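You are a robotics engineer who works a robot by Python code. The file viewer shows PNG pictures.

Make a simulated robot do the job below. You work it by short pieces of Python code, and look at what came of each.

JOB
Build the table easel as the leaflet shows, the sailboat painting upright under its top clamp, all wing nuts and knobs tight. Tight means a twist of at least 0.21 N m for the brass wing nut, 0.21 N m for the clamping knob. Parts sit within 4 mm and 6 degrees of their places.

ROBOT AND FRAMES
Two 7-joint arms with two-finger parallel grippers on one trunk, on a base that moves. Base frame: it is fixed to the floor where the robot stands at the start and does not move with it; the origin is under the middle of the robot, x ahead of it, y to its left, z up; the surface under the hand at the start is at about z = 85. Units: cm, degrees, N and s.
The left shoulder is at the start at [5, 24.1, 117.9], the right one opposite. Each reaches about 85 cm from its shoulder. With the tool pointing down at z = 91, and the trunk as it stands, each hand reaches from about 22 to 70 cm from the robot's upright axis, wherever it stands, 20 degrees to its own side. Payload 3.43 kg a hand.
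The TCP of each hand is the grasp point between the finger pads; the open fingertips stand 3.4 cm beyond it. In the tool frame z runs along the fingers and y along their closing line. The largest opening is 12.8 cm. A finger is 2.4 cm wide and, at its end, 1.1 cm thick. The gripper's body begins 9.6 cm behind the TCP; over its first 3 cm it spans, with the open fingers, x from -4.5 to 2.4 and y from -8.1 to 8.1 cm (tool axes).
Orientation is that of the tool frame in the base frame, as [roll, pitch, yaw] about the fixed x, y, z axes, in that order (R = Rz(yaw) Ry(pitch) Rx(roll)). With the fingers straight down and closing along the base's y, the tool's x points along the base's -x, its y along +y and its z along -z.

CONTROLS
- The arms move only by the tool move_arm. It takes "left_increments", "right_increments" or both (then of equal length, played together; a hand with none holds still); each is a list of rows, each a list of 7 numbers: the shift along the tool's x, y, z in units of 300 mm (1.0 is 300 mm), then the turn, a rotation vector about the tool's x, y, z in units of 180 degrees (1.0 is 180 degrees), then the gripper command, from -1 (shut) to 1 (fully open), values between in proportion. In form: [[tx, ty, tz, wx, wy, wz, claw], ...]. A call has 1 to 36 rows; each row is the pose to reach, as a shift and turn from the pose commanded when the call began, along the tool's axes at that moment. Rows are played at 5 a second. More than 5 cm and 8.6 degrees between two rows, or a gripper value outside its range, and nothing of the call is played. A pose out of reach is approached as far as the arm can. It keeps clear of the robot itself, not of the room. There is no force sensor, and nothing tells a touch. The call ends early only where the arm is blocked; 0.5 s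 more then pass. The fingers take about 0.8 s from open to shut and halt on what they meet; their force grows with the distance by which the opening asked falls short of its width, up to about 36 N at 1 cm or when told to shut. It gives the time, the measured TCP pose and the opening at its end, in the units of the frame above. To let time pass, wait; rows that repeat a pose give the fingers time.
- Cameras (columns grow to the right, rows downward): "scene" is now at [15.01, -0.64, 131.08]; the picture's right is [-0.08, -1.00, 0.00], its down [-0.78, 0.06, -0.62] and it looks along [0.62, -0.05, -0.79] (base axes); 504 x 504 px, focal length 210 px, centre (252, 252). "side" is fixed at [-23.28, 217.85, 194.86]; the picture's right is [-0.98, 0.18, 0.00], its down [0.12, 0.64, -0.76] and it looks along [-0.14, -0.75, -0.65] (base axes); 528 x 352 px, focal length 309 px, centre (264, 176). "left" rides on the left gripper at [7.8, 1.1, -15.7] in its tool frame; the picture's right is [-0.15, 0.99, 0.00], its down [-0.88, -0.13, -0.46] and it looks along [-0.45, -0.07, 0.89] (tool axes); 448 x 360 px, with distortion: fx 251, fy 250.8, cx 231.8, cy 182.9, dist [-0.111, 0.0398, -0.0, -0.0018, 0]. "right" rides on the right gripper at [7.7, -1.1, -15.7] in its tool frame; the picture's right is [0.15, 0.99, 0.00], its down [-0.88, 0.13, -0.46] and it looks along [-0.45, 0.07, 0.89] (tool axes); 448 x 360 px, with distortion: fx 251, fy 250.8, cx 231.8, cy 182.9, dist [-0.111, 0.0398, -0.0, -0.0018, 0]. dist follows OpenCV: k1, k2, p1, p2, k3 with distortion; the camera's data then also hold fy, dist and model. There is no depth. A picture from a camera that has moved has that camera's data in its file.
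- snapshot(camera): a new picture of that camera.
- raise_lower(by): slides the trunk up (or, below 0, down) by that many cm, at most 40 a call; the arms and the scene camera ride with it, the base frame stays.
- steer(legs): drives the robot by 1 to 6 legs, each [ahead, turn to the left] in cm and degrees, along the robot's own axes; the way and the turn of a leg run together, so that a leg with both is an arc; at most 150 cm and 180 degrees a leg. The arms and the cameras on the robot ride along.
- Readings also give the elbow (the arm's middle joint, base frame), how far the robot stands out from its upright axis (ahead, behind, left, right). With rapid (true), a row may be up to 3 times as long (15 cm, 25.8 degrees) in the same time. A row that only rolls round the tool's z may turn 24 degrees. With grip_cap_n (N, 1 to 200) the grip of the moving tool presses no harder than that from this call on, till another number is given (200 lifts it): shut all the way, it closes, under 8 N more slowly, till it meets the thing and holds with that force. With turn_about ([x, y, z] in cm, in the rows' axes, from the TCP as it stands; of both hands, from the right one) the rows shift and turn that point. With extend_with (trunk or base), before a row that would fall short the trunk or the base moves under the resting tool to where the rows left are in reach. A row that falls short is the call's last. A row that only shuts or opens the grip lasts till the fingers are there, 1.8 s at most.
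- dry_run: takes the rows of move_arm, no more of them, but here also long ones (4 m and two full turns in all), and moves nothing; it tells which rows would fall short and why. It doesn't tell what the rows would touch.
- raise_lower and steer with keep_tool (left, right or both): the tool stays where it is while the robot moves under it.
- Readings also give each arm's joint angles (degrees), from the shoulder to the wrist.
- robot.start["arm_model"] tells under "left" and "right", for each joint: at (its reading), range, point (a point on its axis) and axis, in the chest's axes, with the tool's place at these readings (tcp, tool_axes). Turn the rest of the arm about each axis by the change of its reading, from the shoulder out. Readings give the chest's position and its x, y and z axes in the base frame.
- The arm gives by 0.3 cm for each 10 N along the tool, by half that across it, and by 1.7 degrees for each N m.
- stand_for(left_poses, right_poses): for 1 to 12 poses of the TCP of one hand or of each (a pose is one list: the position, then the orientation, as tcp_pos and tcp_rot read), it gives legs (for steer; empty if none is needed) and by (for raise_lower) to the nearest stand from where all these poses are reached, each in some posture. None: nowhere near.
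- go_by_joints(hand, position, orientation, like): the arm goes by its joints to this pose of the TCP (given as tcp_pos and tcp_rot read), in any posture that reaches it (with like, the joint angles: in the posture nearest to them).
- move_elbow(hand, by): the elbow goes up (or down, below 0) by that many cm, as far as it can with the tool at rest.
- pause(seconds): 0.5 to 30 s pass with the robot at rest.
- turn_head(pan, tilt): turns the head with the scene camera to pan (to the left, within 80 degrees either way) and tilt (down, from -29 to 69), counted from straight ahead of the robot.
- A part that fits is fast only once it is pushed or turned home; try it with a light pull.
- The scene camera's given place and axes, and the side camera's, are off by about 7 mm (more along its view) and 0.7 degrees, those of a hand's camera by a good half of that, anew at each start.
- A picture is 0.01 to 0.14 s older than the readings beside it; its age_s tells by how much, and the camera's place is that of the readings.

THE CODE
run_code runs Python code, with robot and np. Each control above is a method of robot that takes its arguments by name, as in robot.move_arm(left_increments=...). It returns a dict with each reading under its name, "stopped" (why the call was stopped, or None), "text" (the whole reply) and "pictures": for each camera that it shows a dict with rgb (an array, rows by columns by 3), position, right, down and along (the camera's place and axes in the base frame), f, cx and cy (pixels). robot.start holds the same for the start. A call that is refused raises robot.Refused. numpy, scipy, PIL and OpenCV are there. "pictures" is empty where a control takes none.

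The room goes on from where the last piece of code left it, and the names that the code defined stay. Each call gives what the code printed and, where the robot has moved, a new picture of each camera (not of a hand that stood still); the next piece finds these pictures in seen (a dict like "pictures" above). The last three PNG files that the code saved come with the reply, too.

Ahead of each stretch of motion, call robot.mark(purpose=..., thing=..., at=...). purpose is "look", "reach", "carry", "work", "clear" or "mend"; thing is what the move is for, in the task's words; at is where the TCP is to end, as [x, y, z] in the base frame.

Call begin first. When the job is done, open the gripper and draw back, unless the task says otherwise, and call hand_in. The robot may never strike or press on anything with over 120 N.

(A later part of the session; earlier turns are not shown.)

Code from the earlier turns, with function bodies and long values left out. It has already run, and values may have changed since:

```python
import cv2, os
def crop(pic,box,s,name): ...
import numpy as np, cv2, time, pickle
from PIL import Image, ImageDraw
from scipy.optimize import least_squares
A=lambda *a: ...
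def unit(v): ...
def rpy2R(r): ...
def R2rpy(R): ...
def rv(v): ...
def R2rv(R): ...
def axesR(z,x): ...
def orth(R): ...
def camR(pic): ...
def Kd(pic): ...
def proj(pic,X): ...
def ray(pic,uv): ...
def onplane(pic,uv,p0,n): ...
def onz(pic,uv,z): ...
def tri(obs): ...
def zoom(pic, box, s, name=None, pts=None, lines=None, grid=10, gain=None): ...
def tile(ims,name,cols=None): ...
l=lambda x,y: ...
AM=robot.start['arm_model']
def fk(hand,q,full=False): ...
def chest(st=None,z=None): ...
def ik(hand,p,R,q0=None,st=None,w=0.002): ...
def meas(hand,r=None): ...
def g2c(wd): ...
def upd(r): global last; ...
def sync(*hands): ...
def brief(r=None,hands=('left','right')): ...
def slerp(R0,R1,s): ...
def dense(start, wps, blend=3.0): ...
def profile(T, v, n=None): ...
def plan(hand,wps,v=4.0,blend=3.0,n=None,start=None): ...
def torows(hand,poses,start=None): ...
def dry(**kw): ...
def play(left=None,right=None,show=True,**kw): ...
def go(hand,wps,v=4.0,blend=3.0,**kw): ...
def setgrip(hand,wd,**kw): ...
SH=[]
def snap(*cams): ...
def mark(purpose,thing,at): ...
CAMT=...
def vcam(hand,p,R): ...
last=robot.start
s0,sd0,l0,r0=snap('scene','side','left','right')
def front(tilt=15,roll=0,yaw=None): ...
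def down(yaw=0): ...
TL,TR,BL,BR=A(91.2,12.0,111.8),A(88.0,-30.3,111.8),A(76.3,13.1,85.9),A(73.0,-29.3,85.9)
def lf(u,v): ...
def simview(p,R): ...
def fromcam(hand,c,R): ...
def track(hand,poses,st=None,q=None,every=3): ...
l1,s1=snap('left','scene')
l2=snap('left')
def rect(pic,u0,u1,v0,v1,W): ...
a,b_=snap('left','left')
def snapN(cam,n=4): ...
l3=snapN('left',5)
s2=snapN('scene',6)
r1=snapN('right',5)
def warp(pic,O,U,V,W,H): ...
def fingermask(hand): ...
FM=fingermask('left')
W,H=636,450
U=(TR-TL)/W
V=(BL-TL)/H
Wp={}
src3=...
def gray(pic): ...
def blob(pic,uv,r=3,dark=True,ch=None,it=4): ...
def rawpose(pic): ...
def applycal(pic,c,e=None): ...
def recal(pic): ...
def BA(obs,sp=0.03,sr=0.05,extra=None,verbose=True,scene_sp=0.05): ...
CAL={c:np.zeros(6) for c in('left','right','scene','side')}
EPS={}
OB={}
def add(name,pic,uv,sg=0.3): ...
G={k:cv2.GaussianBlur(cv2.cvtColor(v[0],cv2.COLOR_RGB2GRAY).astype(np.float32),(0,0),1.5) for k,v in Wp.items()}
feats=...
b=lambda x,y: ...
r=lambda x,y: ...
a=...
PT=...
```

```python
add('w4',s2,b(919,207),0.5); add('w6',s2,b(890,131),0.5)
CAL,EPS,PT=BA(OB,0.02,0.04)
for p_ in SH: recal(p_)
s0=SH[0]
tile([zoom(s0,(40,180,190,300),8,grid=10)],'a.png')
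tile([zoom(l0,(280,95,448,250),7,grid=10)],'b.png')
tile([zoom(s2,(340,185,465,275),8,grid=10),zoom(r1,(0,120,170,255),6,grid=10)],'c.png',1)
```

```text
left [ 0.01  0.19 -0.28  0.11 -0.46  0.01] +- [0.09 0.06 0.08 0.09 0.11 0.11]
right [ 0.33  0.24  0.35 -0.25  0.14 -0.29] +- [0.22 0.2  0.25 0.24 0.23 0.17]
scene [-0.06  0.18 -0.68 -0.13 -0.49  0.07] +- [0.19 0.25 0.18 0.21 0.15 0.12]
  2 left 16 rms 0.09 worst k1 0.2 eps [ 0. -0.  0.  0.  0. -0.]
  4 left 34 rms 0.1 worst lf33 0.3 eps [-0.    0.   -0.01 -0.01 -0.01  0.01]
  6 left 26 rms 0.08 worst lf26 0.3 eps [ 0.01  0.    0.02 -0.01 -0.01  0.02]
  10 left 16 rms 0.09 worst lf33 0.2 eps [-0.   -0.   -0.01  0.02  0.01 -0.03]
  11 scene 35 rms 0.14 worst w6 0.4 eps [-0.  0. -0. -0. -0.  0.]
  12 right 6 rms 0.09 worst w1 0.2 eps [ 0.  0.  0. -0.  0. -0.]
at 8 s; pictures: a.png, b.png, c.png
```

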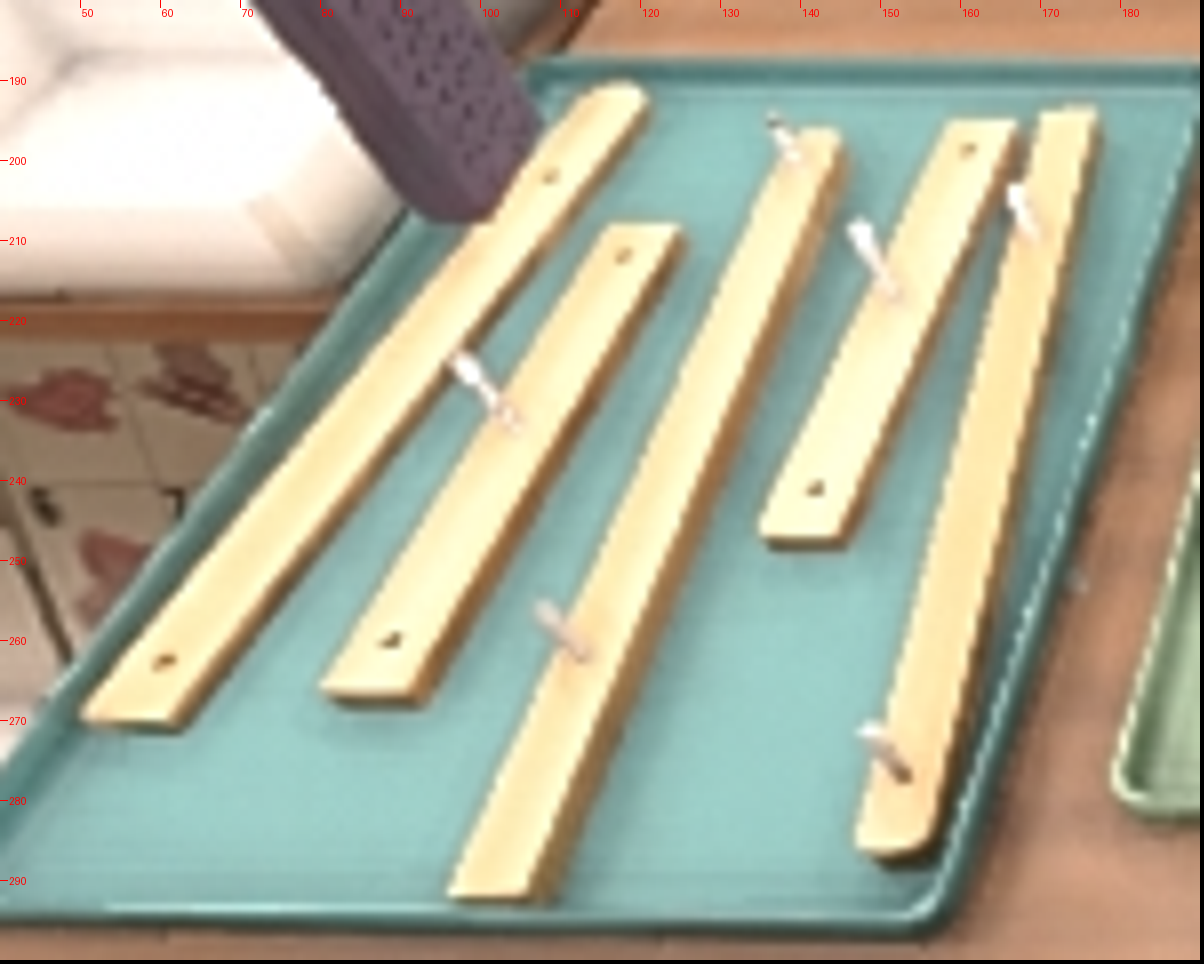

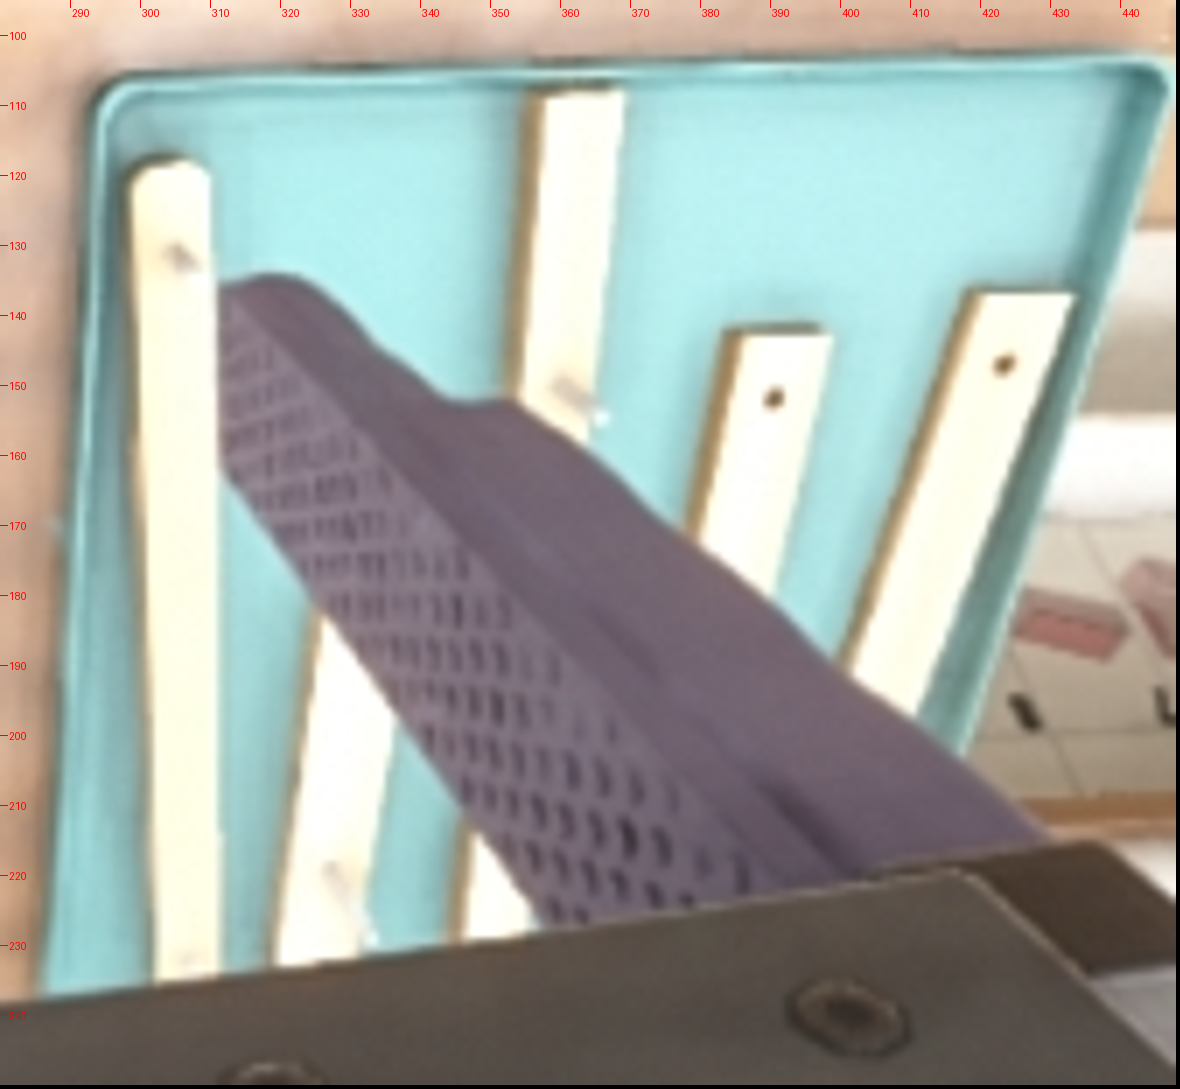

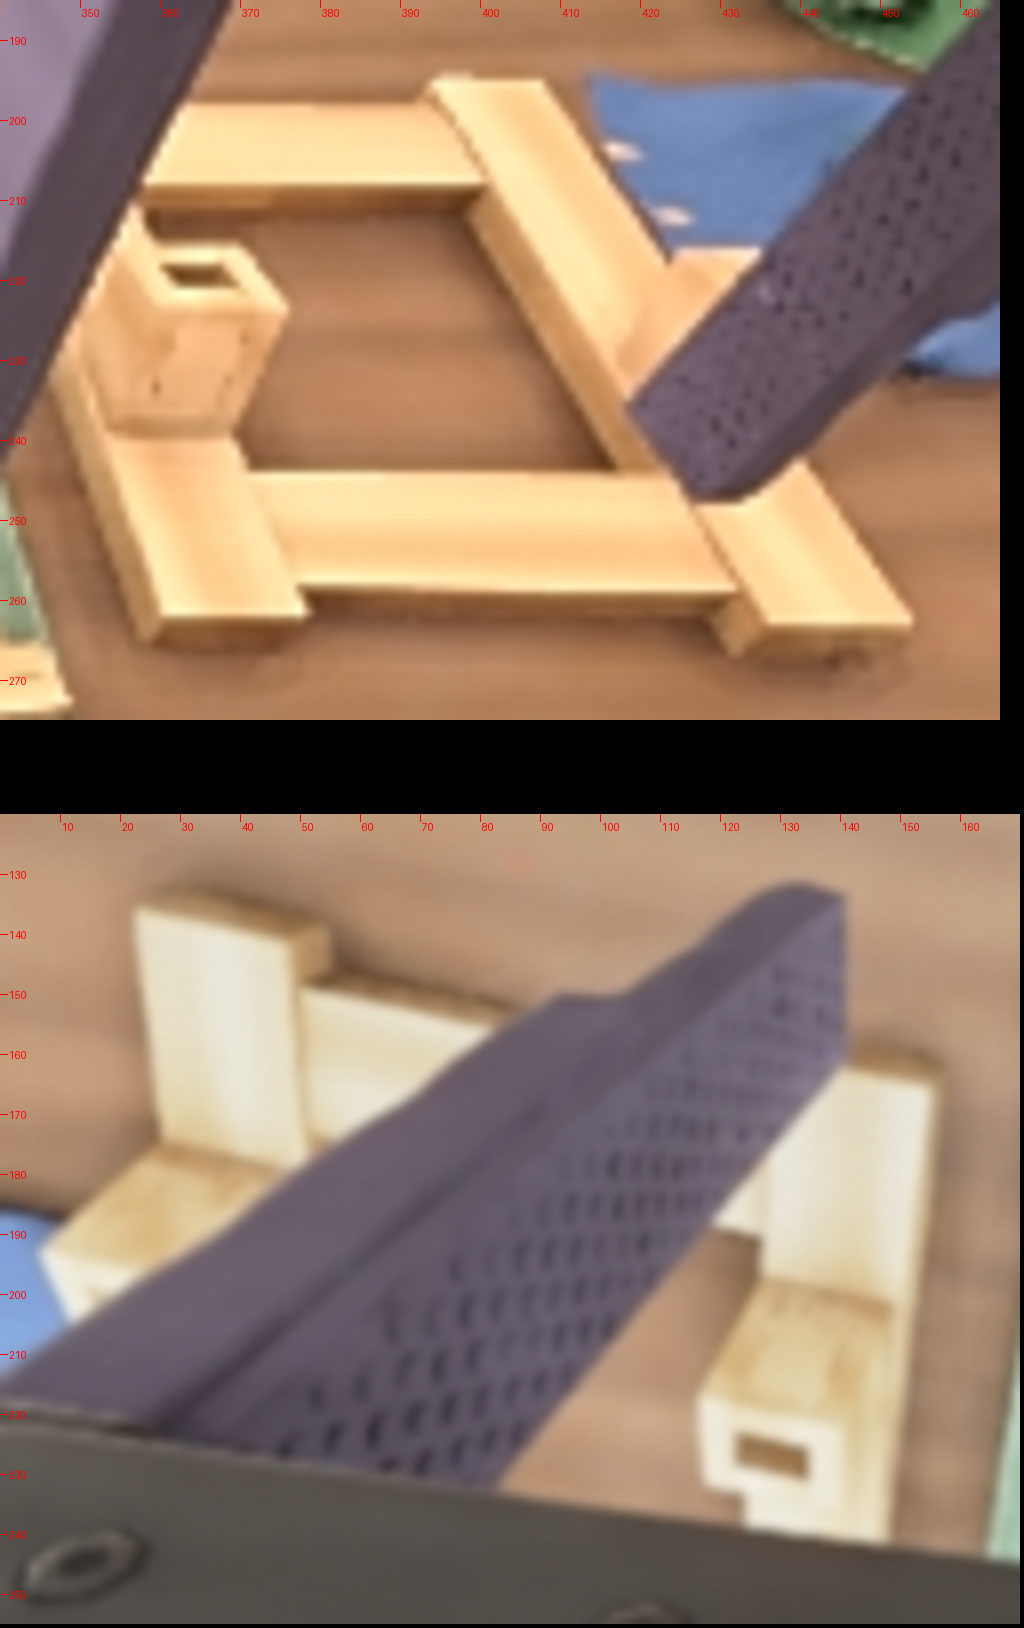

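```python
zoom(l0,(0,155,100,275),9,'a.png',grid=10)
add('mastH1',s0,blob(s0,(60.5,262.7),2.5)); add('mastH1',l0,blob(l0,(423.4,147),3))
add('xBH1',s0,blob(s0,(89,260),2.5)); add('xBH1',l0,blob(l0,(390.5,151.7),3))
add('u2cL',s0,(95.8,292.2),.6); add('u2cL',l0,(369.2,108),.6); add('u2cR',s0,(105.8,292.2),.6); add('u2cR',l0,(357.6,108.4),.6)
add('u1s1',s0,(152.8,276.6),.6); add('u1s1',l0,(305,131.3),.6)
add('bFLo',s2,(360,262),.5); add('bFLo',r1,(155.3,165.5),.5); add('bFLo',l0,(63.8,166.6),.6)
add('bFLi',s2,(378.8,262.2),.5); add('bFLi',l0,(41,169.3),.6)
add('bFRi',s2,(435.5,263),.5); add('bFRi',r1,(48.3,141.3),.5)
add('bFRo',s2,(454.2,263.2),.5); add('bFRo',r1,(22.2,135.7),.5)
add('sockL',s2,(364.9,219.1),.4); add('sockL',r1,(128.6,226.9),.4); add('sockL',l0,(53.6,222.7),.5)
add('sockLFR',s2,(376.3,223.8),.5); add('sockLFR',r1,(116.2,217.5),.6); add('sockLFR',l0,(40.5,216.3),.6)
add('sockLbFR',s2,(369,239.5),.6); add('sockLbFR',r1,(127.3,197.2),.6)
add('bFRib',s2,(431.8,267),.6); add('bFRib',r1,(54.8,139.3),.6)
for k in ('k1','w1','w2','k2','ch','lh'): add(k,s0,blob(s0,proj(s0,PT[k]),2.2))
CAL,EPS,PT=BA(OB,0.02,0.04)
for p_ in SH: recal(p_)
for n in PT:
    if not n.startswith('lf'): print(n,PT[n])
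for nm,uv,z in [('mastH2',(108.7,202),86.2),('mastTop',(118,191),86.2),('xBH2',(118,211.9),86.2),('xBs',(104,232.5),86.2),('xAH1',(141.9,241),86.2),('xAH2',(161,198.6),86.2),('xAs',(151.7,216.8),86.2),
                ('u1s2',(168.8,209),86.7),('u1end',(173.6,193.7),86.7),('u1top',(151.3,286.7),86.7),('u2s1',(112.6,261.5),86.7),('u2s2',(139.8,200),86.7),('u2top',(142,196),86.7)]:
    print(nm,onz(s0,uv,z))
```

```text
left [ 0.06  0.2  -0.26  0.11 -0.53  0.  ] +- [0.08 0.06 0.08 0.09 0.09 0.11]
right [ 0.36  0.25  0.56 -0.26  0.22 -0.29] +- [0.21 0.2  0.17 0.24 0.2  0.15]
scene [-0.1   0.22 -0.62 -0.07 -0.47  0.12] +- [0.14 0.22 0.13 0.17 0.11 0.12]
  0 scene 11 rms 0.11 worst w2 0.3 eps [ 0.   -0.   -0.01  0.   -0.   -0.  ]
  2 left 25 rms 0.56 worst bFLo 2.7 eps [ 0.   -0.    0.    0.   -0.   -0.01]
  4 left 34 rms 0.1 worst lf33 0.3 eps [-0.01  0.   -0.01 -0.01 -0.01  0.  ]
  6 left 26 rms 0.08 worst lf26 0.3 eps [ 0.01  0.    0.02 -0.01 -0.01  0.03]
  10 left 16 rms 0.09 worst lf33 0.2 eps [-0.01 -0.01 -0.01  0.02  0.01 -0.03]
  11 scene 43 rms 0.26 worst bFLo 1.2 eps [-0.    0.01  0.01 -0.   -0.    0.  ]
  12 right 13 rms 0.22 worst sockLFR 0.5 eps [ 0.  0.  0. -0.  0. -0.]
k1 [56.14 11.88 87.71]
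nA [61.56 11.04 86.36]
nB [66.72 10.58 86.43]
w1 [44.63 11.75 85.92]
w2 [41.7  -7.07 85.85]
k2 [ 47.01 -15.23  87.72]
ch [ 43.92 -21.58  87.35]
lh [ 60.98 -15.64  87.43]
w3 [ 53.49 -20.68  85.77]
w4 [ 61.02 -25.99  86.07]
w6 [ 66.97 -26.    86.12]
pNL [47.64  8.61 86.57]
pFR [ 66.95 -12.69  87.15]
bump0 [46.   10.92 85.44]
bump1 [50.49 10.47 85.39]
bump2 [54.98 10.04 85.16]
bump3 [59.4   9.62 85.25]
bump4 [63.93  9.17 85.01]
bump5 [68.48  8.72 84.89]
mastH1 [50.6  48.15 86.05]
xBH1 [50.65 40.71 86.25]
u2cL [40.63 35.11 86.44]
u2cR [40.45 32.78 86.4 ]
u1s1 [43.41 22.09 87.23]
bFLo [ 44.19 -30.79  85.96]
bFLi [ 43.07 -34.9   87.28]
bFRi [ 41.94 -49.77  86.79]
bFRo [ 41.42 -54.26  86.98]
sockL [ 54.06 -33.89  92.1 ]
sockLFR [ 51.93 -35.85  92.44]
sockLbFR [ 50.89 -35.7   87.33]
bFRib [ 41.79 -49.38  85.56]
mastH2 [75.35 43.9  86.2 ]
mastTop [81.41 42.69 86.2 ]
xBH2 [69.91 39.14 86.2 ]
xBs [60.84 40.4  86.2 ]
xAH1 [56.47 28.29 86.2 ]
xAH2 [75.68 26.5  86.2 ]
xAs [66.61 27.7  86.2 ]
u1s2 [69.34 22.65 86.7 ]
u1end [77.38 22.33 86.7 ]
u1top [40.91 22.1  86.7 ]
u2s1 [49.34 33.92 86.7 ]
u2s2 [74.86 33.23 86.7 ]
u2top [77.02 33.02 86.7 ]
at 8 s; pictures: a.png
```

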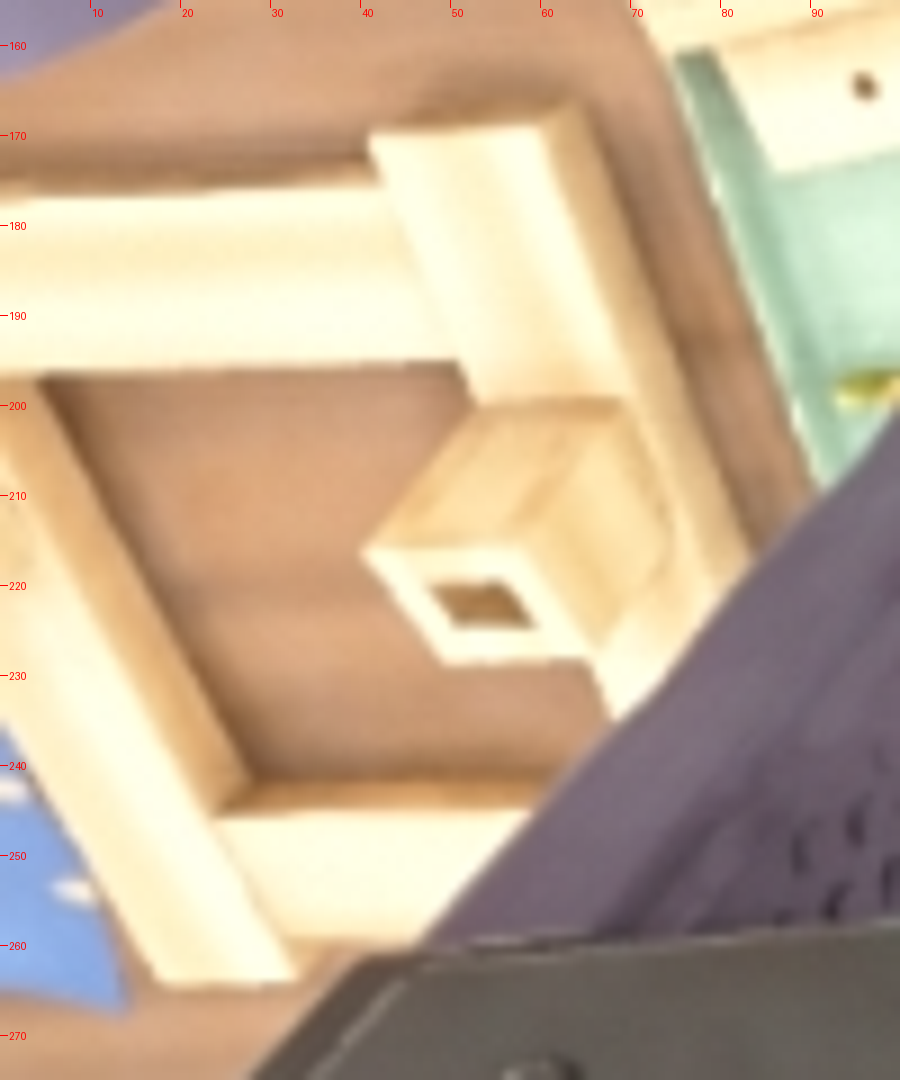

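```python
add('bFLo',l0,(59.7,168.6),.5); add('sockLFR',l0,(39.7,216),.5); add('sockLbFR',l0,(52.8,199.7),.6); add('bFLi',l0,(40.5,169.6),.5)
CAL,EPS,PT=BA(OB,0.02,0.04,verbose=False)
for p_ in SH: recal(p_)
for n in ('bFLo','bFLi','bFRi','bFRo','sockL','sockLFR','sockLbFR'): print(n,PT[n])
# fast damped least squares IK
AX={h:np.array([unit(a) for a in AM[h]['axis']]) for h in AM}; PTS={h:np.array(AM[h]['point'],float) for h in AM}
AT={h:A(AM[h]['at']) for h in AM}; RG={h:np.array(AM[h]['range'],float) for h in AM}; RT={h:orth(np.array(AM[h]['tool_axes']).T) for h in AM}
def rod(a,t):
    K=np.array([[0,-a[2],a[1]],[a[2],0,-a[0]],[-a[1],a[0],0]]); return np.eye(3)+np.sin(t)*K+(1-np.cos(t))*K@K
def fkj(h,q):
    R=np.eye(3); t=np.zeros(3); ax=np.zeros((7,3)); pt=np.zeros((7,3)); d=np.radians(q-AT[h])
    for i in range(7):
        ax[i]=R@AX[h][i]; pt[i]=R@PTS[h][i]+t; Ri=rod(AX[h][i],d[i]); t=t+R@(PTS[h][i]-Ri@PTS[h][i]); R=R@Ri
    p=R@A(AM[h]['tcp'])+t
    return p,R@RT[h],np.vstack([np.cross(ax,p-pt).T,ax.T*20]),pt
def ik2(h,p,R,q0,st=None,m=4,it=40):
    c,Rc=chest(st); pl=Rc.T@(A(p)-c); Rl=Rc.T@R; lo=RG[h][:,0]+m; hi=RG[h][:,1]-m; lo[3]=12; q=np.clip(A(q0),lo,hi)
    for k in range(it):
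        pp,RR,J,pt=fkj(h,q); e=np.r_[pl-pp,cv2.Rodrigues(Rl@RR.T)[0].ravel()*20]; n=np.linalg.norm(e)
        if n<0.02: break
        e=e*min(1,12/n); free=np.ones(7,bool)
        for t in range(3):
            Jf=J*free; dq=np.degrees(Jf.T@np.linalg.solve(Jf@Jf.T+4*np.eye(6),e))
            bad=((q<=lo+1e-6)&(dq<0))|((q>=hi-1e-6)&(dq>0))
            if not bad.any(): break
            free&=~bad
        q=np.clip(q+dq,lo,hi)
    return q,round(float(n),2),Rc@pt[3]+c
SEED={'left':[[100,10,-100,80,40,-70,0],[60,10,-70,90,-10,-70,80],[100,20,-100,80,90,-80,-60]],'right':[[85,45,-65,110,-130,60,-100],[30,35,-35,110,-150,40,-120],[40,30,-40,110,10,-40,40],[90,20,-90,60,-90,85,-60],[90,20,-90,60,-90,85,80]]}
def reach(h,p,R,st):
    best=None
    for s in SEED[h]:
        r=ik2(h,p,R,s,st,it=25)
        if best is None or r[1]<best[1]: best=r
        if r[1]<0.1: break
    return best
tiltE=12; yawT=-5
Rf=front(tiltE); nE=Rf[:,2]; uE=-Rf[:,0]; lE=Rf[:,1]; OE=A(53.2,-43.5,92.1)
def E(l,u,n): return OE+l*lE+u*uE+n*nE
JOBS=[('left','u1pick',A(66,22.6,88),front(50,180,0)),('left','u2pick',A(53,34,88.5),front(105,0,-2)),('left','xApick',A(66,27.6,88.5),down(-5)),('left','xBpick',A(60,40,88.5),down(-5)),('left','mastpick',A(60,46.5,88.5),down(-10)),
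 ('left','uL',E(9.65,8,-3),front(40)),('left','uR',E(-9.65,8,-3),front(40)),('left','xlow',E(0,3.5,-8),front(12,-90)),('left','xtop',E(0,29,-8),front(12,-90)),('left','mast',E(0,12,-9),front(12,0)),
 ('left','nutLL',E(9.65,3.5,-8),front(12,90)),('left','nutTL',E(9.65,29,-8),front(12,90)),('left','nB',A(66.7,10.6,88.7),down(-30)),
 ('right','nutLR',E(-9.65,3.5,-9),front(12,90)),('right','nutTR',E(-9.65,29,-9),front(12,90)),('right','nutLL',E(9.65,3.5,-9),front(12,90)),('right','nutTL',E(9.65,29,-9),front(12,90)),('right','knobL',E(0,3.5,-12),front(12,90)),
 ('right','w6',A(67,-26,88.7),down(0)),('right','ledge',A(61,-15.6,88.7),down(90)),('right','w1',A(44.6,11.7,88.7),down(30)),('right','nB',A(66.7,10.6,88.7),down(30))]
HD=[10,0,-10,-20,-30,-40,-50]
t0=time.time()
for xy in [(8,-10),(6,-18),(9,-20),(3,-22)]:
    print('stand',xy,HD)
    for h,nm,p,R in JOBS:
        print('  %-5s %-8s'%(h,nm),' '.join('ok ' if reach(h,p,R,(xy[0],xy[1],hd))[1]<0.15 else ' . ' for hd in HD))
print(time.time()-t0)
```

```text
bFLo [ 43.64 -30.42  87.16]
bFLi [ 43.08 -34.93  87.34]
bFRi [ 41.78 -49.49  87.11]
bFRo [ 41.25 -53.9   87.35]
sockL [ 54.03 -33.86  92.14]
sockLFR [ 51.69 -35.68  92.71]
sockLbFR [ 50.67 -35.54  87.59]
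stand (8, -10) [10, 0, -10, -20, -30, -40, -50]
  left  u1pick   ok  ok  ok  ok  ok  ok  ok 
  left  u2pick   ok  ok  ok  ok  ok  ok  ok 
  left  xApick   ok  ok  ok  ok  ok  ok  ok 
  left  xBpick   ok  ok  ok  ok  ok  ok  ok 
  left  mastpick ok  ok  ok  ok  ok  ok  ok 
  left  uL        .   .  ok  ok  ok  ok  ok 
  left  uR        .   .   .   .   .   .  ok 
  left  xlow      .   .   .   .   .  ok  ok 
  left  xtop      .   .   .   .  ok  ok  ok 
  left  mast      .   .   .   .   .   .  ok 
  left  nutLL     .   .   .  ok  ok   .  ok 
  left  nutTL     .   .   .  ok  ok  ok  ok 
  left  nB       ok  ok  ok  ok  ok  ok  ok 
  right nutLR     .   .  ok  ok  ok  ok  ok 
  right nutTR     .   .  ok  ok  ok  ok  ok 
  right nutLL     .   .   .   .  ok  ok  ok 
  right nutTL     .   .   .  ok  ok  ok  ok 
  right knobL     .   .   .   .  ok  ok  ok 
  right w6       ok  ok  ok   .   .   .   . 
  right ledge    ok  ok  ok   .   .   .   . 
  right w1       ok   .   .   .   .   .   . 
  right nB        .   .   .   .   .   .   . 
stand (6, -18) [10, 0, -10, -20, -30, -40, -50]
  left  u1pick   ok  ok  ok  ok  ok  ok  ok 
  left  u2pick   ok  ok  ok  ok  ok  ok  ok 
  left  xApick    .  ok  ok  ok  ok  ok  ok 
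  left  xBpick    .  ok  ok  ok  ok  ok  ok 
  left  mastpick  .   .   .  ok  ok  ok   . 
  left  uL        .  ok  ok  ok  ok  ok  ok 
  left  uR        .   .   .   .  ok  ok  ok 
  left  xlow      .   .   .  ok  ok  ok  ok 
  left  xtop      .   .   .  ok  ok  ok  ok 
  left  mast      .   .   .   .  ok  ok  ok 
  left  nutLL    ok  ok  ok  ok  ok  ok  ok 
  left  nutTL     .  ok  ok  ok  ok  ok  ok 
  left  nB       ok  ok  ok  ok  ok  ok  ok 
  right nutLR     .   .   .  ok  ok  ok  ok 
  right nutTR     .   .   .  ok  ok  ok  ok 
  right nutLL     .   .  ok  ok  ok  ok  ok 
  right nutTL     .   .  ok  ok  ok  ok  ok 
  right knobL     .   .   .   .  ok  ok  ok 
  right w6       ok  ok   .   .   .   .   . 
  right ledge    ok  ok   .   .   .   .   . 
  right w1        .   .   .   .   .   .   . 
  right nB        .   .   .   .   .   .   . 
stand (9, -20) [10, 0, -10, -20, -30, -40, -50]
  left  u1pick   ok  ok  ok  ok  ok  ok   . 
  left  u2pick   ok  ok  ok  ok  ok  ok  ok 
  left  xApick   ok  ok  ok  ok  ok  ok  ok 
  left  xBpick    .  ok  ok  ok  ok  ok  ok 
  left  mastpick  .   .  ok  ok  ok  ok   . 
  left  uL        .  ok  ok  ok  ok  ok   . 
  left  uR        .   .   .   .  ok  ok  ok 
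  left  xlow      .   .   .  ok  ok  ok  ok 
  left  xtop      .   .   .  ok  ok  ok  ok 
  left  mast      .   .   .   .  ok  ok  ok 
  left  nutLL    ok  ok  ok  ok  ok   .  ok 
  left  nutTL    ok  ok  ok  ok  ok  ok  ok 
  left  nB       ok  ok  ok  ok  ok  ok  ok 
  right nutLR     .   .   .   .  ok  ok  ok 
  right nutTR     .   .   .   .  ok  ok  ok 
  right nutLL     .   .  ok  ok  ok  ok  ok 
  right nutTL     .   .  ok  ok  ok  ok  ok 
  right knobL     .   .   .   .   .  ok  ok 
  right w6       ok  ok  ok   .   .   .   . 
  right ledge    ok  ok   .   .   .   .   . 
  right w1        .   .   .   .   .   .   . 
  right nB        .   .   .   .   .   .   . 
stand (3, -22) [10, 0, -10, -20, -30, -40, -50]
  left  u1pick   ok  ok  ok  ok  ok  ok  ok 
  left  u2pick    .  ok  ok  ok  ok  ok  ok 
  left  xApick    .   .  ok  ok  ok  ok  ok 
  left  xBpick    .   .   .  ok  ok  ok   . 
  left  mastpick  .   .   .   .   .   .   . 
  left  uL       ok  ok  ok  ok  ok  ok   . 
  left  uR        .   .   .  ok  ok  ok  ok 
  left  xlow      .   .  ok  ok  ok  ok  ok 
  left  xtop      .   .  ok  ok  ok  ok  ok 
  left  mast      .   .  ok  ok  ok  ok  ok 
  left  nutLL    ok  ok  ok  ok  ok   .   . 
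  left  nutTL    ok  ok  ok  ok  ok  ok   . 
  left  nB        .  ok  ok  ok  ok  ok  ok 
  right nutLR     .   .   .  ok  ok  ok  ok 
  right nutTR     .   .  ok  ok  ok  ok  ok 
  right nutLL     .  ok  ok  ok  ok  ok  ok 
  right nutTL     .  ok  ok  ok  ok  ok  ok 
  right knobL     .   .   .  ok  ok  ok  ok 
  right w6       ok   .   .   .   .   .   . 
  right ledge    ok   .   .   .   .   .   . 
  right w1        .   .   .   .   .   .   . 
  right nB        .   .   .   .   .   .   . 
27.807361841201782
at 8 s; pictures: none, as the robot has not moved
```

```python
R=front(50,180,0.5); tip=A(67.6,22.5,86.3)
pre=tip-3.4*R[:,2]+A(-3,0,8)
print(pre)
ps=plan('left',[(A(66,8,99),front(38,180,-3),12.8),(pre,R,9)],v=4,blend=10)
print(dry(left=ps))
mark('reach','first upright',tip-3.4*R[:,2])
play(left=ps)
l4=snapN('left'); s3=snapN('scene')
zoom(l4,(0,0,448,270),3,'a.png',grid=20)
```

```text
[62.41 22.48 96.9 ]
every row is in reach
t 10.6 stopped None base [-0.0, -0.28, 0.1] chest z 117.76
  left [62.3  22.43 96.9 ] [179.9, -40.0, 0.3] w 8.98 q [111.8, 40.3, -125.2, 99.6, 61.7, -48.6, -104.9] err(tool) [-0.09  0.05 -0.07] [-0.23 -0.    0.15]
shots [('left', 13)]
shots [('scene', 14)]
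at 11 s; pictures: scene, left, side, a.png
```

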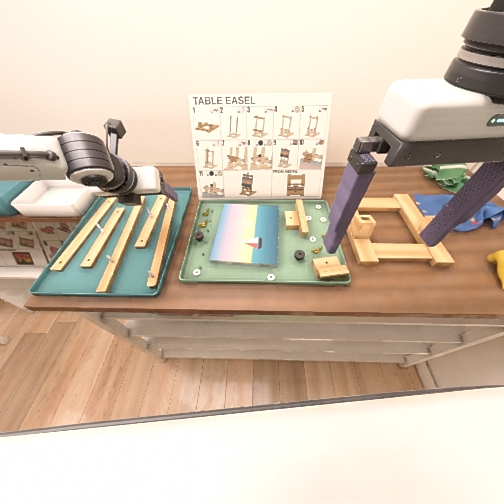

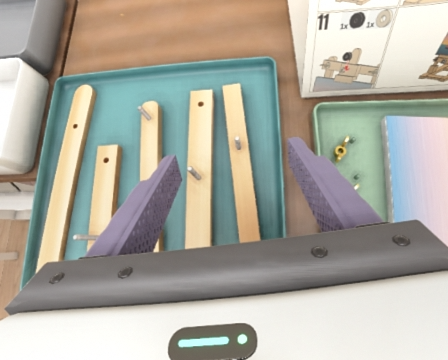

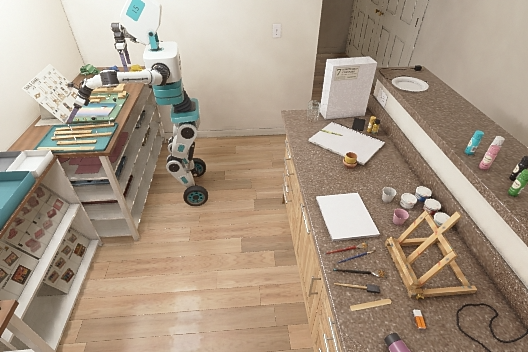

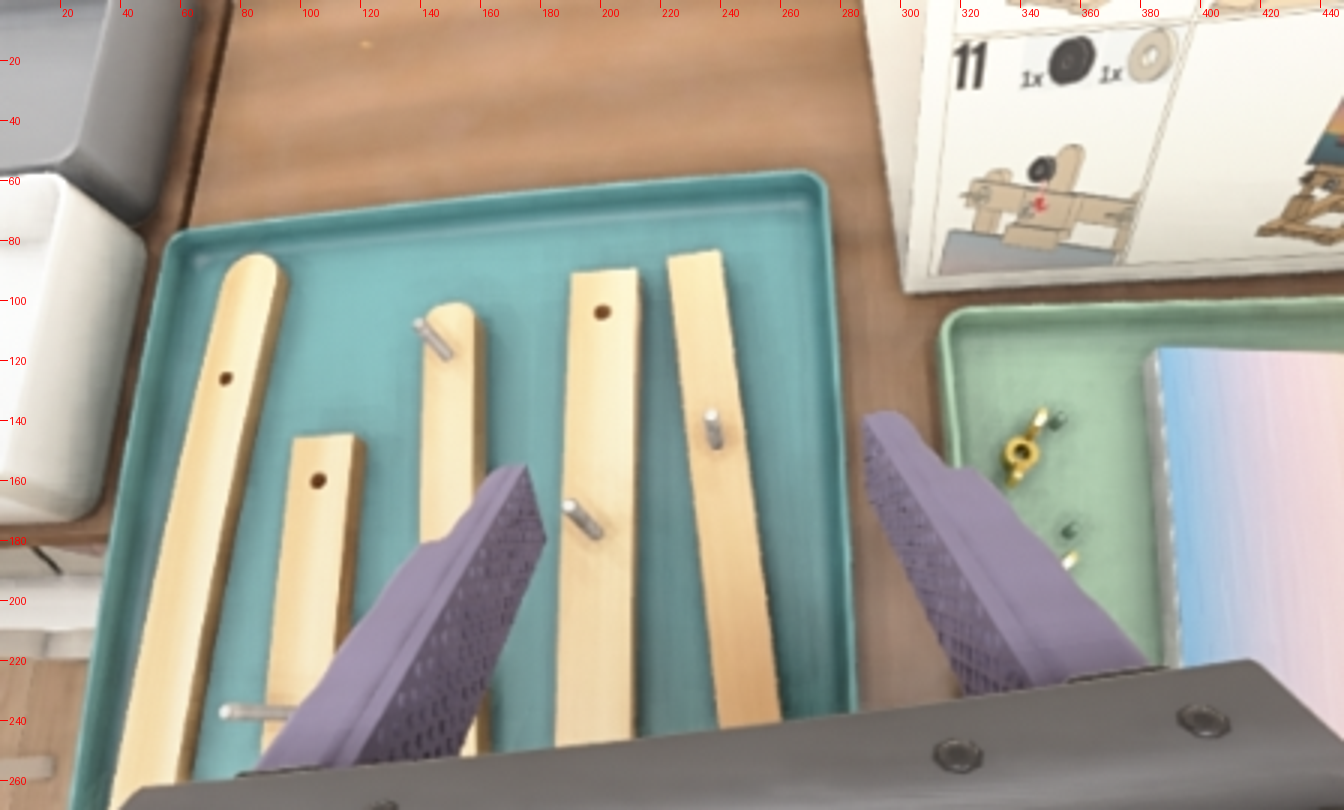

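```python
src4=r'''
def edgepts(pic,a,b,n=12,w=2.5,pol=0,ch=None,thr=4,trim=0.08):
    # sub-pixel edge points near the picture of the 3D segment a-b
    img=pic['rgb'].astype(np.float32); img=img if ch is None else ch(img)[...,None]
    ts=np.linspace(trim,1-trim,n); X=A(a)+ts[:,None]*(A(b)-A(a)); uv=proj(pic,X); tn=proj(pic,X+0.01*unit(A(b)-A(a)))-uv
    out=[]; s=np.arange(-w-1,w+1.01,0.25)
    for k in range(n):
        t=unit(tn[k]); nr=A(-t[1],t[0])
        if not(3<uv[k,0]<img.shape[1]-3 and 3<uv[k,1]<img.shape[0]-3): continue
        Q=uv[k]+s[:,None,None]*nr+np.array([-1,-.5,0,.5,1])[None,:,None]*t-0.5
        pr=cv2.remap(img,Q[...,0].astype(np.float32),Q[...,1].astype(np.float32),cv2.INTER_CUBIC).reshape(len(s),5,-1).mean(1)
        g=(pr[4:]-pr[:-4]); m=np.linalg.norm(g,axis=1)
        if pol: m=m*(np.sign(g.sum(1))==pol)
        ss=s[2:-2]; i=int(np.argmax(m*(1-0.15*(ss/w)**2)))
        if i==0 or i==len(m)-1 or m[i]<thr: continue
        lo=i; hi=i
        while lo>0 and m[lo-1]>0.6*m[i] and m[lo-1]<=m[lo]*1.1: lo-=1
        while hi<len(m)-1 and m[hi+1]>0.6*m[i] and m[hi+1]<=m[hi]*1.1: hi+=1
        ww=m[lo:hi+1]-0.6*m[i]; d=(ww*ss[lo:hi+1]).sum()/ww.sum()
        out.append((ts[k],uv[k]+d*nr,nr))
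    return out
def fitmodel(model,x0,sig,its=(3,2,1.5),verbose=True,names=None,es=0.5):
    # model(x) -> list of ('e',pic,a,b[,opts]) edges and ('p',pic,X,uv[,sigma]) points
    x0=A(x0); x=x0.copy(); sig=A(sig)
    for w in its:
        M=model(x); ED=[edgepts(m[1],m[2],m[3],**{'w':w,**(m[4] if len(m)>4 else {})}) if m[0]=='e' else None for m in M]
        def f(x,parts=False):
            res=[]
            for m,e in zip(model(x),ED):
                if m[0]=='p': res.append((proj(m[1],m[2])-A(m[3]))/(1 if parts else (m[4] if len(m)>4 else 0.3)))
                elif e:
                    ts=np.array([k[0] for k in e]); uv=proj(m[1],A(m[2])+ts[:,None]*(A(m[3])-A(m[2])))
                    res.append(((uv-np.array([k[1] for k in e]))*np.array([k[2] for k in e])).sum(1)/(1 if parts else es))
                else: res.append(np.zeros(0))
            return res if parts else np.r_[np.concatenate(res),(x-x0)/sig]
        s=least_squares(f,x,loss='soft_l1',f_scale=1.0); x=s.x
    if verbose:
        sd=np.sqrt(np.diag(np.linalg.pinv(s.jac.T@s.jac)))
        print('fit',' '.join('%s=%.2f(%.2f)'%((names[i] if names else i),x[i],sd[i]) for i in range(len(x))))
        print('  res',' '.join('%d%s:%s'%(m[1]['id'],m[0],('%.1f'%np.median(r) if len(r) else '-') if m[0]=='e' else '%.1f,%.1f'%tuple(r)) for m,r in zip(model(x),f(x,True))))
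    return x
def overlay(pic,M,box=None,s=None,name=None,pad=12,size=900,**kw):
    L=[proj(pic,np.linspace(m[2],m[3],8)) for m in M if m[0]=='e' and m[1] is pic]
    Pp=[proj(pic,m[2]) for m in M if m[0]=='p' and m[1] is pic]
    if box is None:
        al=np.vstack(L+[p[None] for p in Pp]); box=np.r_[np.maximum(al.min(0)-pad,0),np.minimum(al.max(0)+pad,pic['rgb'].shape[1::-1])]
    s=s or max(1,int(size/max(box[2]-box[0],box[3]-box[1])))
    return zoom(pic,box,s,name,pts=Pp,lines=L,**kw)
def around(pic,X,r=20,s=8,**kw):
    X=np.atleast_2d(X); uv=proj(pic,X) if X.shape[1]==3 else X; c=uv.mean(0)
    return zoom(pic,(c[0]-r,c[1]-r,c[0]+r,c[1]+r),s,grid=kw.pop('grid',5),pts=kw.pop('pts',uv),**kw)
def rebuild(**kw):
    global CAL,EPS,PT
    CAL,EPS,PT=BA(OB,kw.pop('sp',0.02),kw.pop('sr',0.04),**kw)
    for p_ in SH: recal(p_)
'''
open('lib4.py','w').write(src4); exec(src4)
for nm,a,b_ in [('mastH2',(108.7,202),(75.3,126)),('xBH2',(118,211.9),(106,160)),('xAH2',(161,198.6),(200.7,104))]:
    add(nm,s0,blob(s0,a,2.2)); add(nm,l4,blob(l4,b_,5),0.2)
add('nB',l4,blob(l4,(340.5,150.7),3))
for k in ('k1','w1','w2','k2','ch','lh'): add(k,s3,blob(s3,proj(s3,PT[k]),2.2))
for k in ('mastH1','xBH1'): add(k,s3,blob(s3,proj(s3,PT[k]),2.2))
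add('xAH1',s0,blob(s0,(141.9,241),2.2)); add('xAH1',s3,blob(s3,(141.9,241),2.2))
def leafmatch(pic,mask=None,thr=0.85):
    im,uv=warp(pic,TL,U,V,W,H); ok=(uv[...,0]>3)&(uv[...,0]<pic['rgb'].shape[1]-3)&(uv[...,1]>3)&(uv[...,1]<pic['rgb'].shape[0]-3)
    g=cv2.GaussianBlur(cv2.cvtColor(im,cv2.COLOR_RGB2GRAY).astype(np.float32),(0,0),1.5); cnt=0
    for k,(x,y) in enumerate(feats):
        hw=17; refs=[n for n in('l2','l3','l1') if y-hw>=0 and Wp[n][1][y-hw:y+hw+1,x-hw:x+hw+1].all()]
        if not refs: continue
        T=G[refs[0]][y-hw:y+hw+1,x-hw:x+hw+1]; y0,x0=max(0,y-hw-16),max(0,x-hw-16)
        m=cv2.matchTemplate(g[y0:y+hw+17,x0:x+hw+17],T,cv2.TM_CCOEFF_NORMED); _,mx,_,(i,j)=cv2.minMaxLoc(m)
        if mx<thr or not(0<i<m.shape[1]-1 and 0<j<m.shape[0]-1): continue
        xx,yy=x0+i+hw,y0+j+hw
        if not ok[yy-hw:yy+hw+1,xx-hw:xx+hw+1].all(): continue
        dx=0.5*(m[j,i-1]-m[j,i+1])/(m[j,i-1]-2*m[j,i]+m[j,i+1]); dy=0.5*(m[j-1,i]-m[j+1,i])/(m[j-1,i]-2*m[j,i]+m[j+1,i])
        add('lf%d'%k,pic,proj(pic,TL+(xx+dx)*U+(yy+dy)*V),0.25); cnt+=1
    return cnt
print(leafmatch(l4),leafmatch(s3,thr=0.8))
OB.pop('xAH1')
rebuild()
for n in ('mastH1','mastH2','xBH1','xBH2','xAH2','u2cL','u2cR','nB','w1','w2'): print(n,PT[n])
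def bar(x,L):
    d=A(np.cos(np.radians(x[3])),np.sin(np.radians(x[3])),0); s=A(-d[1],d[0],0); return A(x[:3]),d,s
def m_u1(x):
    o,d,s=bar(x,36); w=x[4]/2
    return [('e',l4,o+w*s,o+w*s-18*d),('e',l4,o-w*s,o-w*s-18*d),('e',l4,o+w*s,o-w*s,dict(n=5,trim=.2)),
            ('e',s0,o+w*s-11*d,o+w*s-29*d),('e',s0,o-w*s-3*d,o-w*s-33*d),('e',s0,o+w*s,o-w*s,dict(n=3,trim=.3)),
            ('e',l0,o+w*s-12*d,o+w*s-26*d),('e',l0,o-w*s-12*d,o-w*s-33*d)]
xu1=fitmodel(m_u1,[77.4,22.4,86.6,0.5,2.2],[1,1,1,3,.3],names=['x','y','z','yaw','w'])
tile([overlay(p_,m_u1(xu1),size=800) for p_ in (l4,s0,l0)],'a.png')
tile([zoom(l4,(130,95,170,135),10,grid=5),zoom(l4,(180,155,220,195),10,grid=5),zoom(l4,(218,122,258,162),10,grid=5),zoom(l4,(65,218,105,258),10,grid=5)],'b.png',2)
```

```text
1 35
left [ 0.1   0.18 -0.19  0.07 -0.57  0.05] +- [0.06 0.06 0.07 0.09 0.08 0.08]
right [ 0.41  0.27  0.64 -0.26  0.19 -0.19] +- [0.2  0.2  0.15 0.24 0.19 0.13]
scene [-0.18  0.06 -0.59 -0.2  -0.38  0.18] +- [0.12 0.18 0.1  0.14 0.09 0.09]
  0 scene 14 rms 0.12 worst xBH2 0.2 eps [-0. -0.  0. -0.  0.  0.]
  2 left 26 rms 0.13 worst sockLbFR 0.3 eps [-0.    0.    0.   -0.01 -0.01  0.  ]
  4 left 34 rms 0.1 worst nB 0.3 eps [-0.01 -0.   -0.01  0.01 -0.01 -0.  ]
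  6 left 26 rms 0.08 worst lf26 0.3 eps [ 0.02  0.    0.02 -0.01  0.01  0.02]
  10 left 16 rms 0.09 worst lf34 0.2 eps [-0.   -0.01 -0.02  0.04  0.02 -0.03]
  11 scene 43 rms 0.2 worst bFRib 0.6 eps [ 0.    0.   -0.    0.   -0.01  0.  ]
  12 right 13 rms 0.25 worst sockLFR 0.5 eps [ 0.  0.  0. -0.  0. -0.]
  13 left 5 rms 0.13 worst nB 0.3 eps [-0.01  0.01 -0.   -0.02 -0.02  0.01]
  14 scene 43 rms 0.14 worst lf33 0.4 eps [-0.  0. -0. -0.  0. -0.]
mastH1 [50.66 48.01 86.14]
mastH2 [75.4  43.78 86.08]
xBH1 [50.67 40.58 86.38]
xBH2 [69.62 38.79 86.4 ]
xAH2 [75.14 26.12 86.57]
u2cL [40.69 35.02 86.57]
u2cR [40.5  32.7  86.51]
nB [66.84 10.54 86.37]
w1 [44.7  11.74 85.92]
w2 [41.74 -7.05 85.86]
fit x=76.98(0.07) y=22.04(0.02) z=87.00(0.08) yaw=-0.06(0.10) w=2.20(0.02)
  res 13e:0.0 13e:0.0 13e:0.0 0e:-0.0 0e:0.2 0e:0.0 2e:-0.0 2e:-0.1
at 11 s; pictures: a.png, b.png
```

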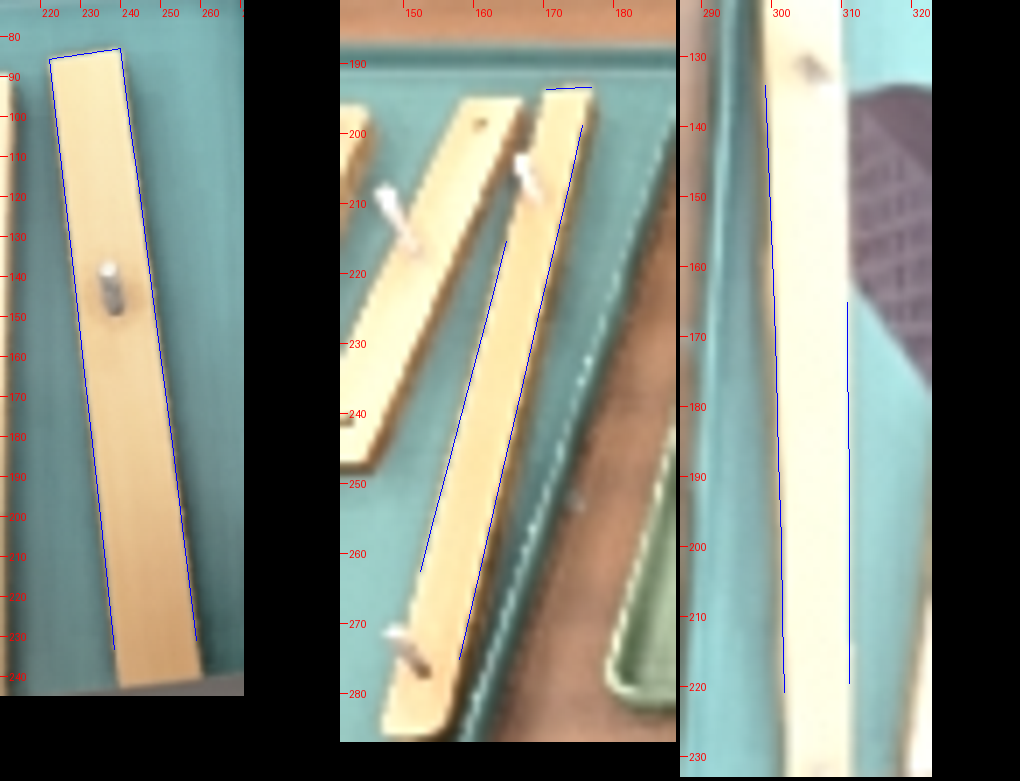

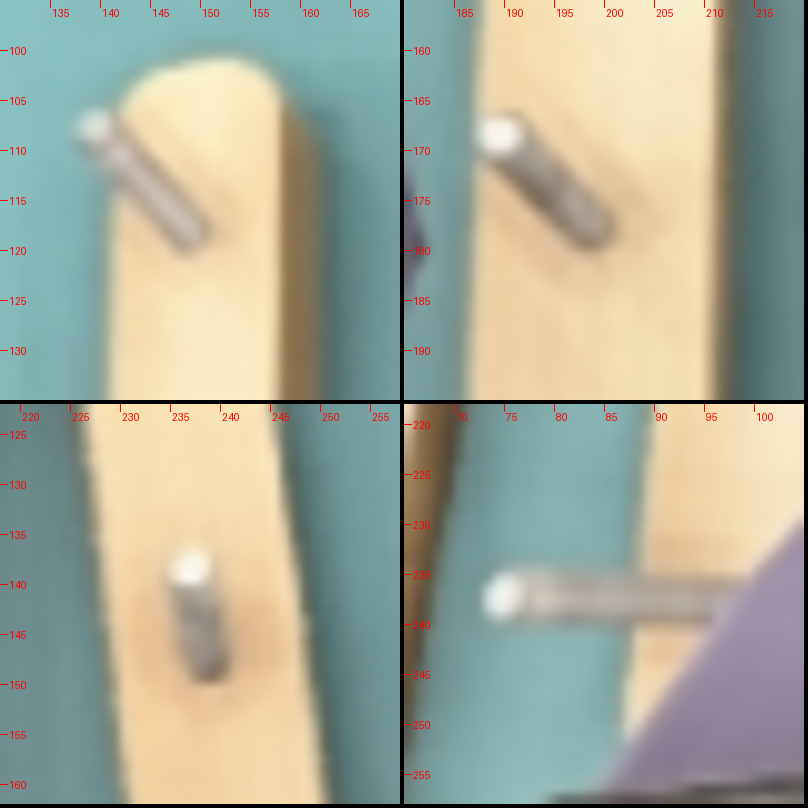

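```python
# mean camera mount from the readings
def mount(h):
    ps=[];rs=[];seen_=set()
    for pic in SH:
        if pic['cam']==h:
            key=tuple(pic['raw']['position'])
            if key in seen_: continue
            seen_.add(key); p,R=meas(h,pic['read']); c,Rc=rawpose(pic); ps.append(R.T@(c-p)); rs.append(R2rv(CAMT[h][1].T@R.T@Rc))
    return np.mean(ps,0),CAMT[h][1]@rv(np.mean(rs,0)),np.std(ps,0),np.std(rs,0),len(ps)
MT={}
for h in('left','right'):
    m=mount(h); print(h,m[0],m[2],m[3],m[4]); MT[h]=m[:2]
MT['right']=(A(7.77,-1.08,-15.7),CAMT['right'][1]@rv(R2rv(CAMT['left'][1].T@MT['left'][1])*A(1,-1,-1)))
def toolof(pic):
    c,Rc=rawpose(pic); t,Rm=MT[pic['cam']]; R=Rc@Rm.T; return c-R@t,R
def tp(pic,v):
    p,R=toolof(pic); return p+A(v)@R.T
ims=[]
for pic in (l2,l4):
    w=pic['read']['left_gripper_width']/2
    for sy in(-1,1):
        X=tp(pic,[[1.2,sy*w,3.4],[-1.2,sy*w,3.4],[1.2,sy*w,0],[-1.2,sy*w,0],[1.2,sy*(w+1.1),3.4]])
        ims.append(around(pic,X,r=32,s=8))
tile(ims,'a.png',2)
def m_u2(x):
    o,d,s=bar(x,36); w=1.1; z=A(0,0,x[4])
    return [('e',l4,o+w*s+28.5*d,o+w*s+33*d),('e',l4,o-w*s+29.5*d,o-w*s+34*d),('e',l4,o-w*s+29.5*d-z,o-w*s+34*d-z,dict(w=1.5)),
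            ('e',s0,o+w*s+12*d,o+w*s+30*d),('e',s0,o+w*s+.5*d,o+w*s+7*d),('e',s0,o-w*s+d,o-w*s+33*d),('e',s0,o-w*s+d-z,o-w*s+33*d-z,dict(w=1.5)),('e',s0,o+w*s,o-w*s,dict(n=3,trim=.3)),
            ('e',l0,o+w*s+d,o+w*s+8*d),('e',l0,o-w*s+d,o-w*s+8*d,dict(w=1.5)),('e',l0,o-w*s+d-z,o-w*s+8*d-z,dict(w=1.5)),('e',l0,o+w*s,o-w*s,dict(n=3,trim=.3))]
xu2=fitmodel(m_u2,[40.4,33.6,86.9,-1.6,1.5],[1,1,1,3,.3],names=['x','y','z','yaw','t'],its=(2,2,1.5))
tile([overlay(p_,m_u2(xu2),size=800) for p_ in (l4,s0,l0)],'b.png')
for nm,uv,z in [('u1 stud foot',(238.7,147.8),86.95),('u2 stud foot',(149,118.3),86.9),('xA stud foot',(198.8,177.8),86.45)]:
    f=onz(l4,uv,z); print(nm,f)
print(tri([(l4,(237,138.2)),(s0,(167,204.2))]),tri([(l4,(139.6,107.6)),(s0,(136.6,195.2))]),tri([(l4,(189.6,168.5)),(s0,(147.2,208.5))]),tri([(l4,(74.8,237.2)),(s0,(96.5,224.8))]))
```

```text
left [  7.79   1.12 -15.65] [0.11 0.11 0.11] [0.05 0.1  0.04] 5
right [  7.84  -1.06 -15.73] [0. 0. 0.] [0.   0.   0.01] 2
fit x=40.47(0.06) y=33.69(0.05) z=86.95(0.08) yaw=-1.75(0.05) t=1.50(0.04)
  res 13e:-0.0 13e:-0.1 13e:0.0 0e:0.1 0e:0.1 0e:-0.3 0e:0.0 0e:-0.2 2e:0.2 2e:-0.1 2e:-0.1 2e:0.1
u1 stud foot [68.55 22.08 86.95]
u2 stud foot [74.15 32.75 86.9 ]
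xA stud foot [65.77 27.08 86.45]
(array([68.74, 22.14, 89.19]), [1.0, 0.3]) (array([74.62, 33.12, 88.85]), [0.4, 0.2]) (array([65.79, 27.16, 90.28]), [0.5, 0.2]) (array([60.16, 39.98, 90.1 ]), [0.0, 0.0])
at 11 s; pictures: a.png, b.png
```

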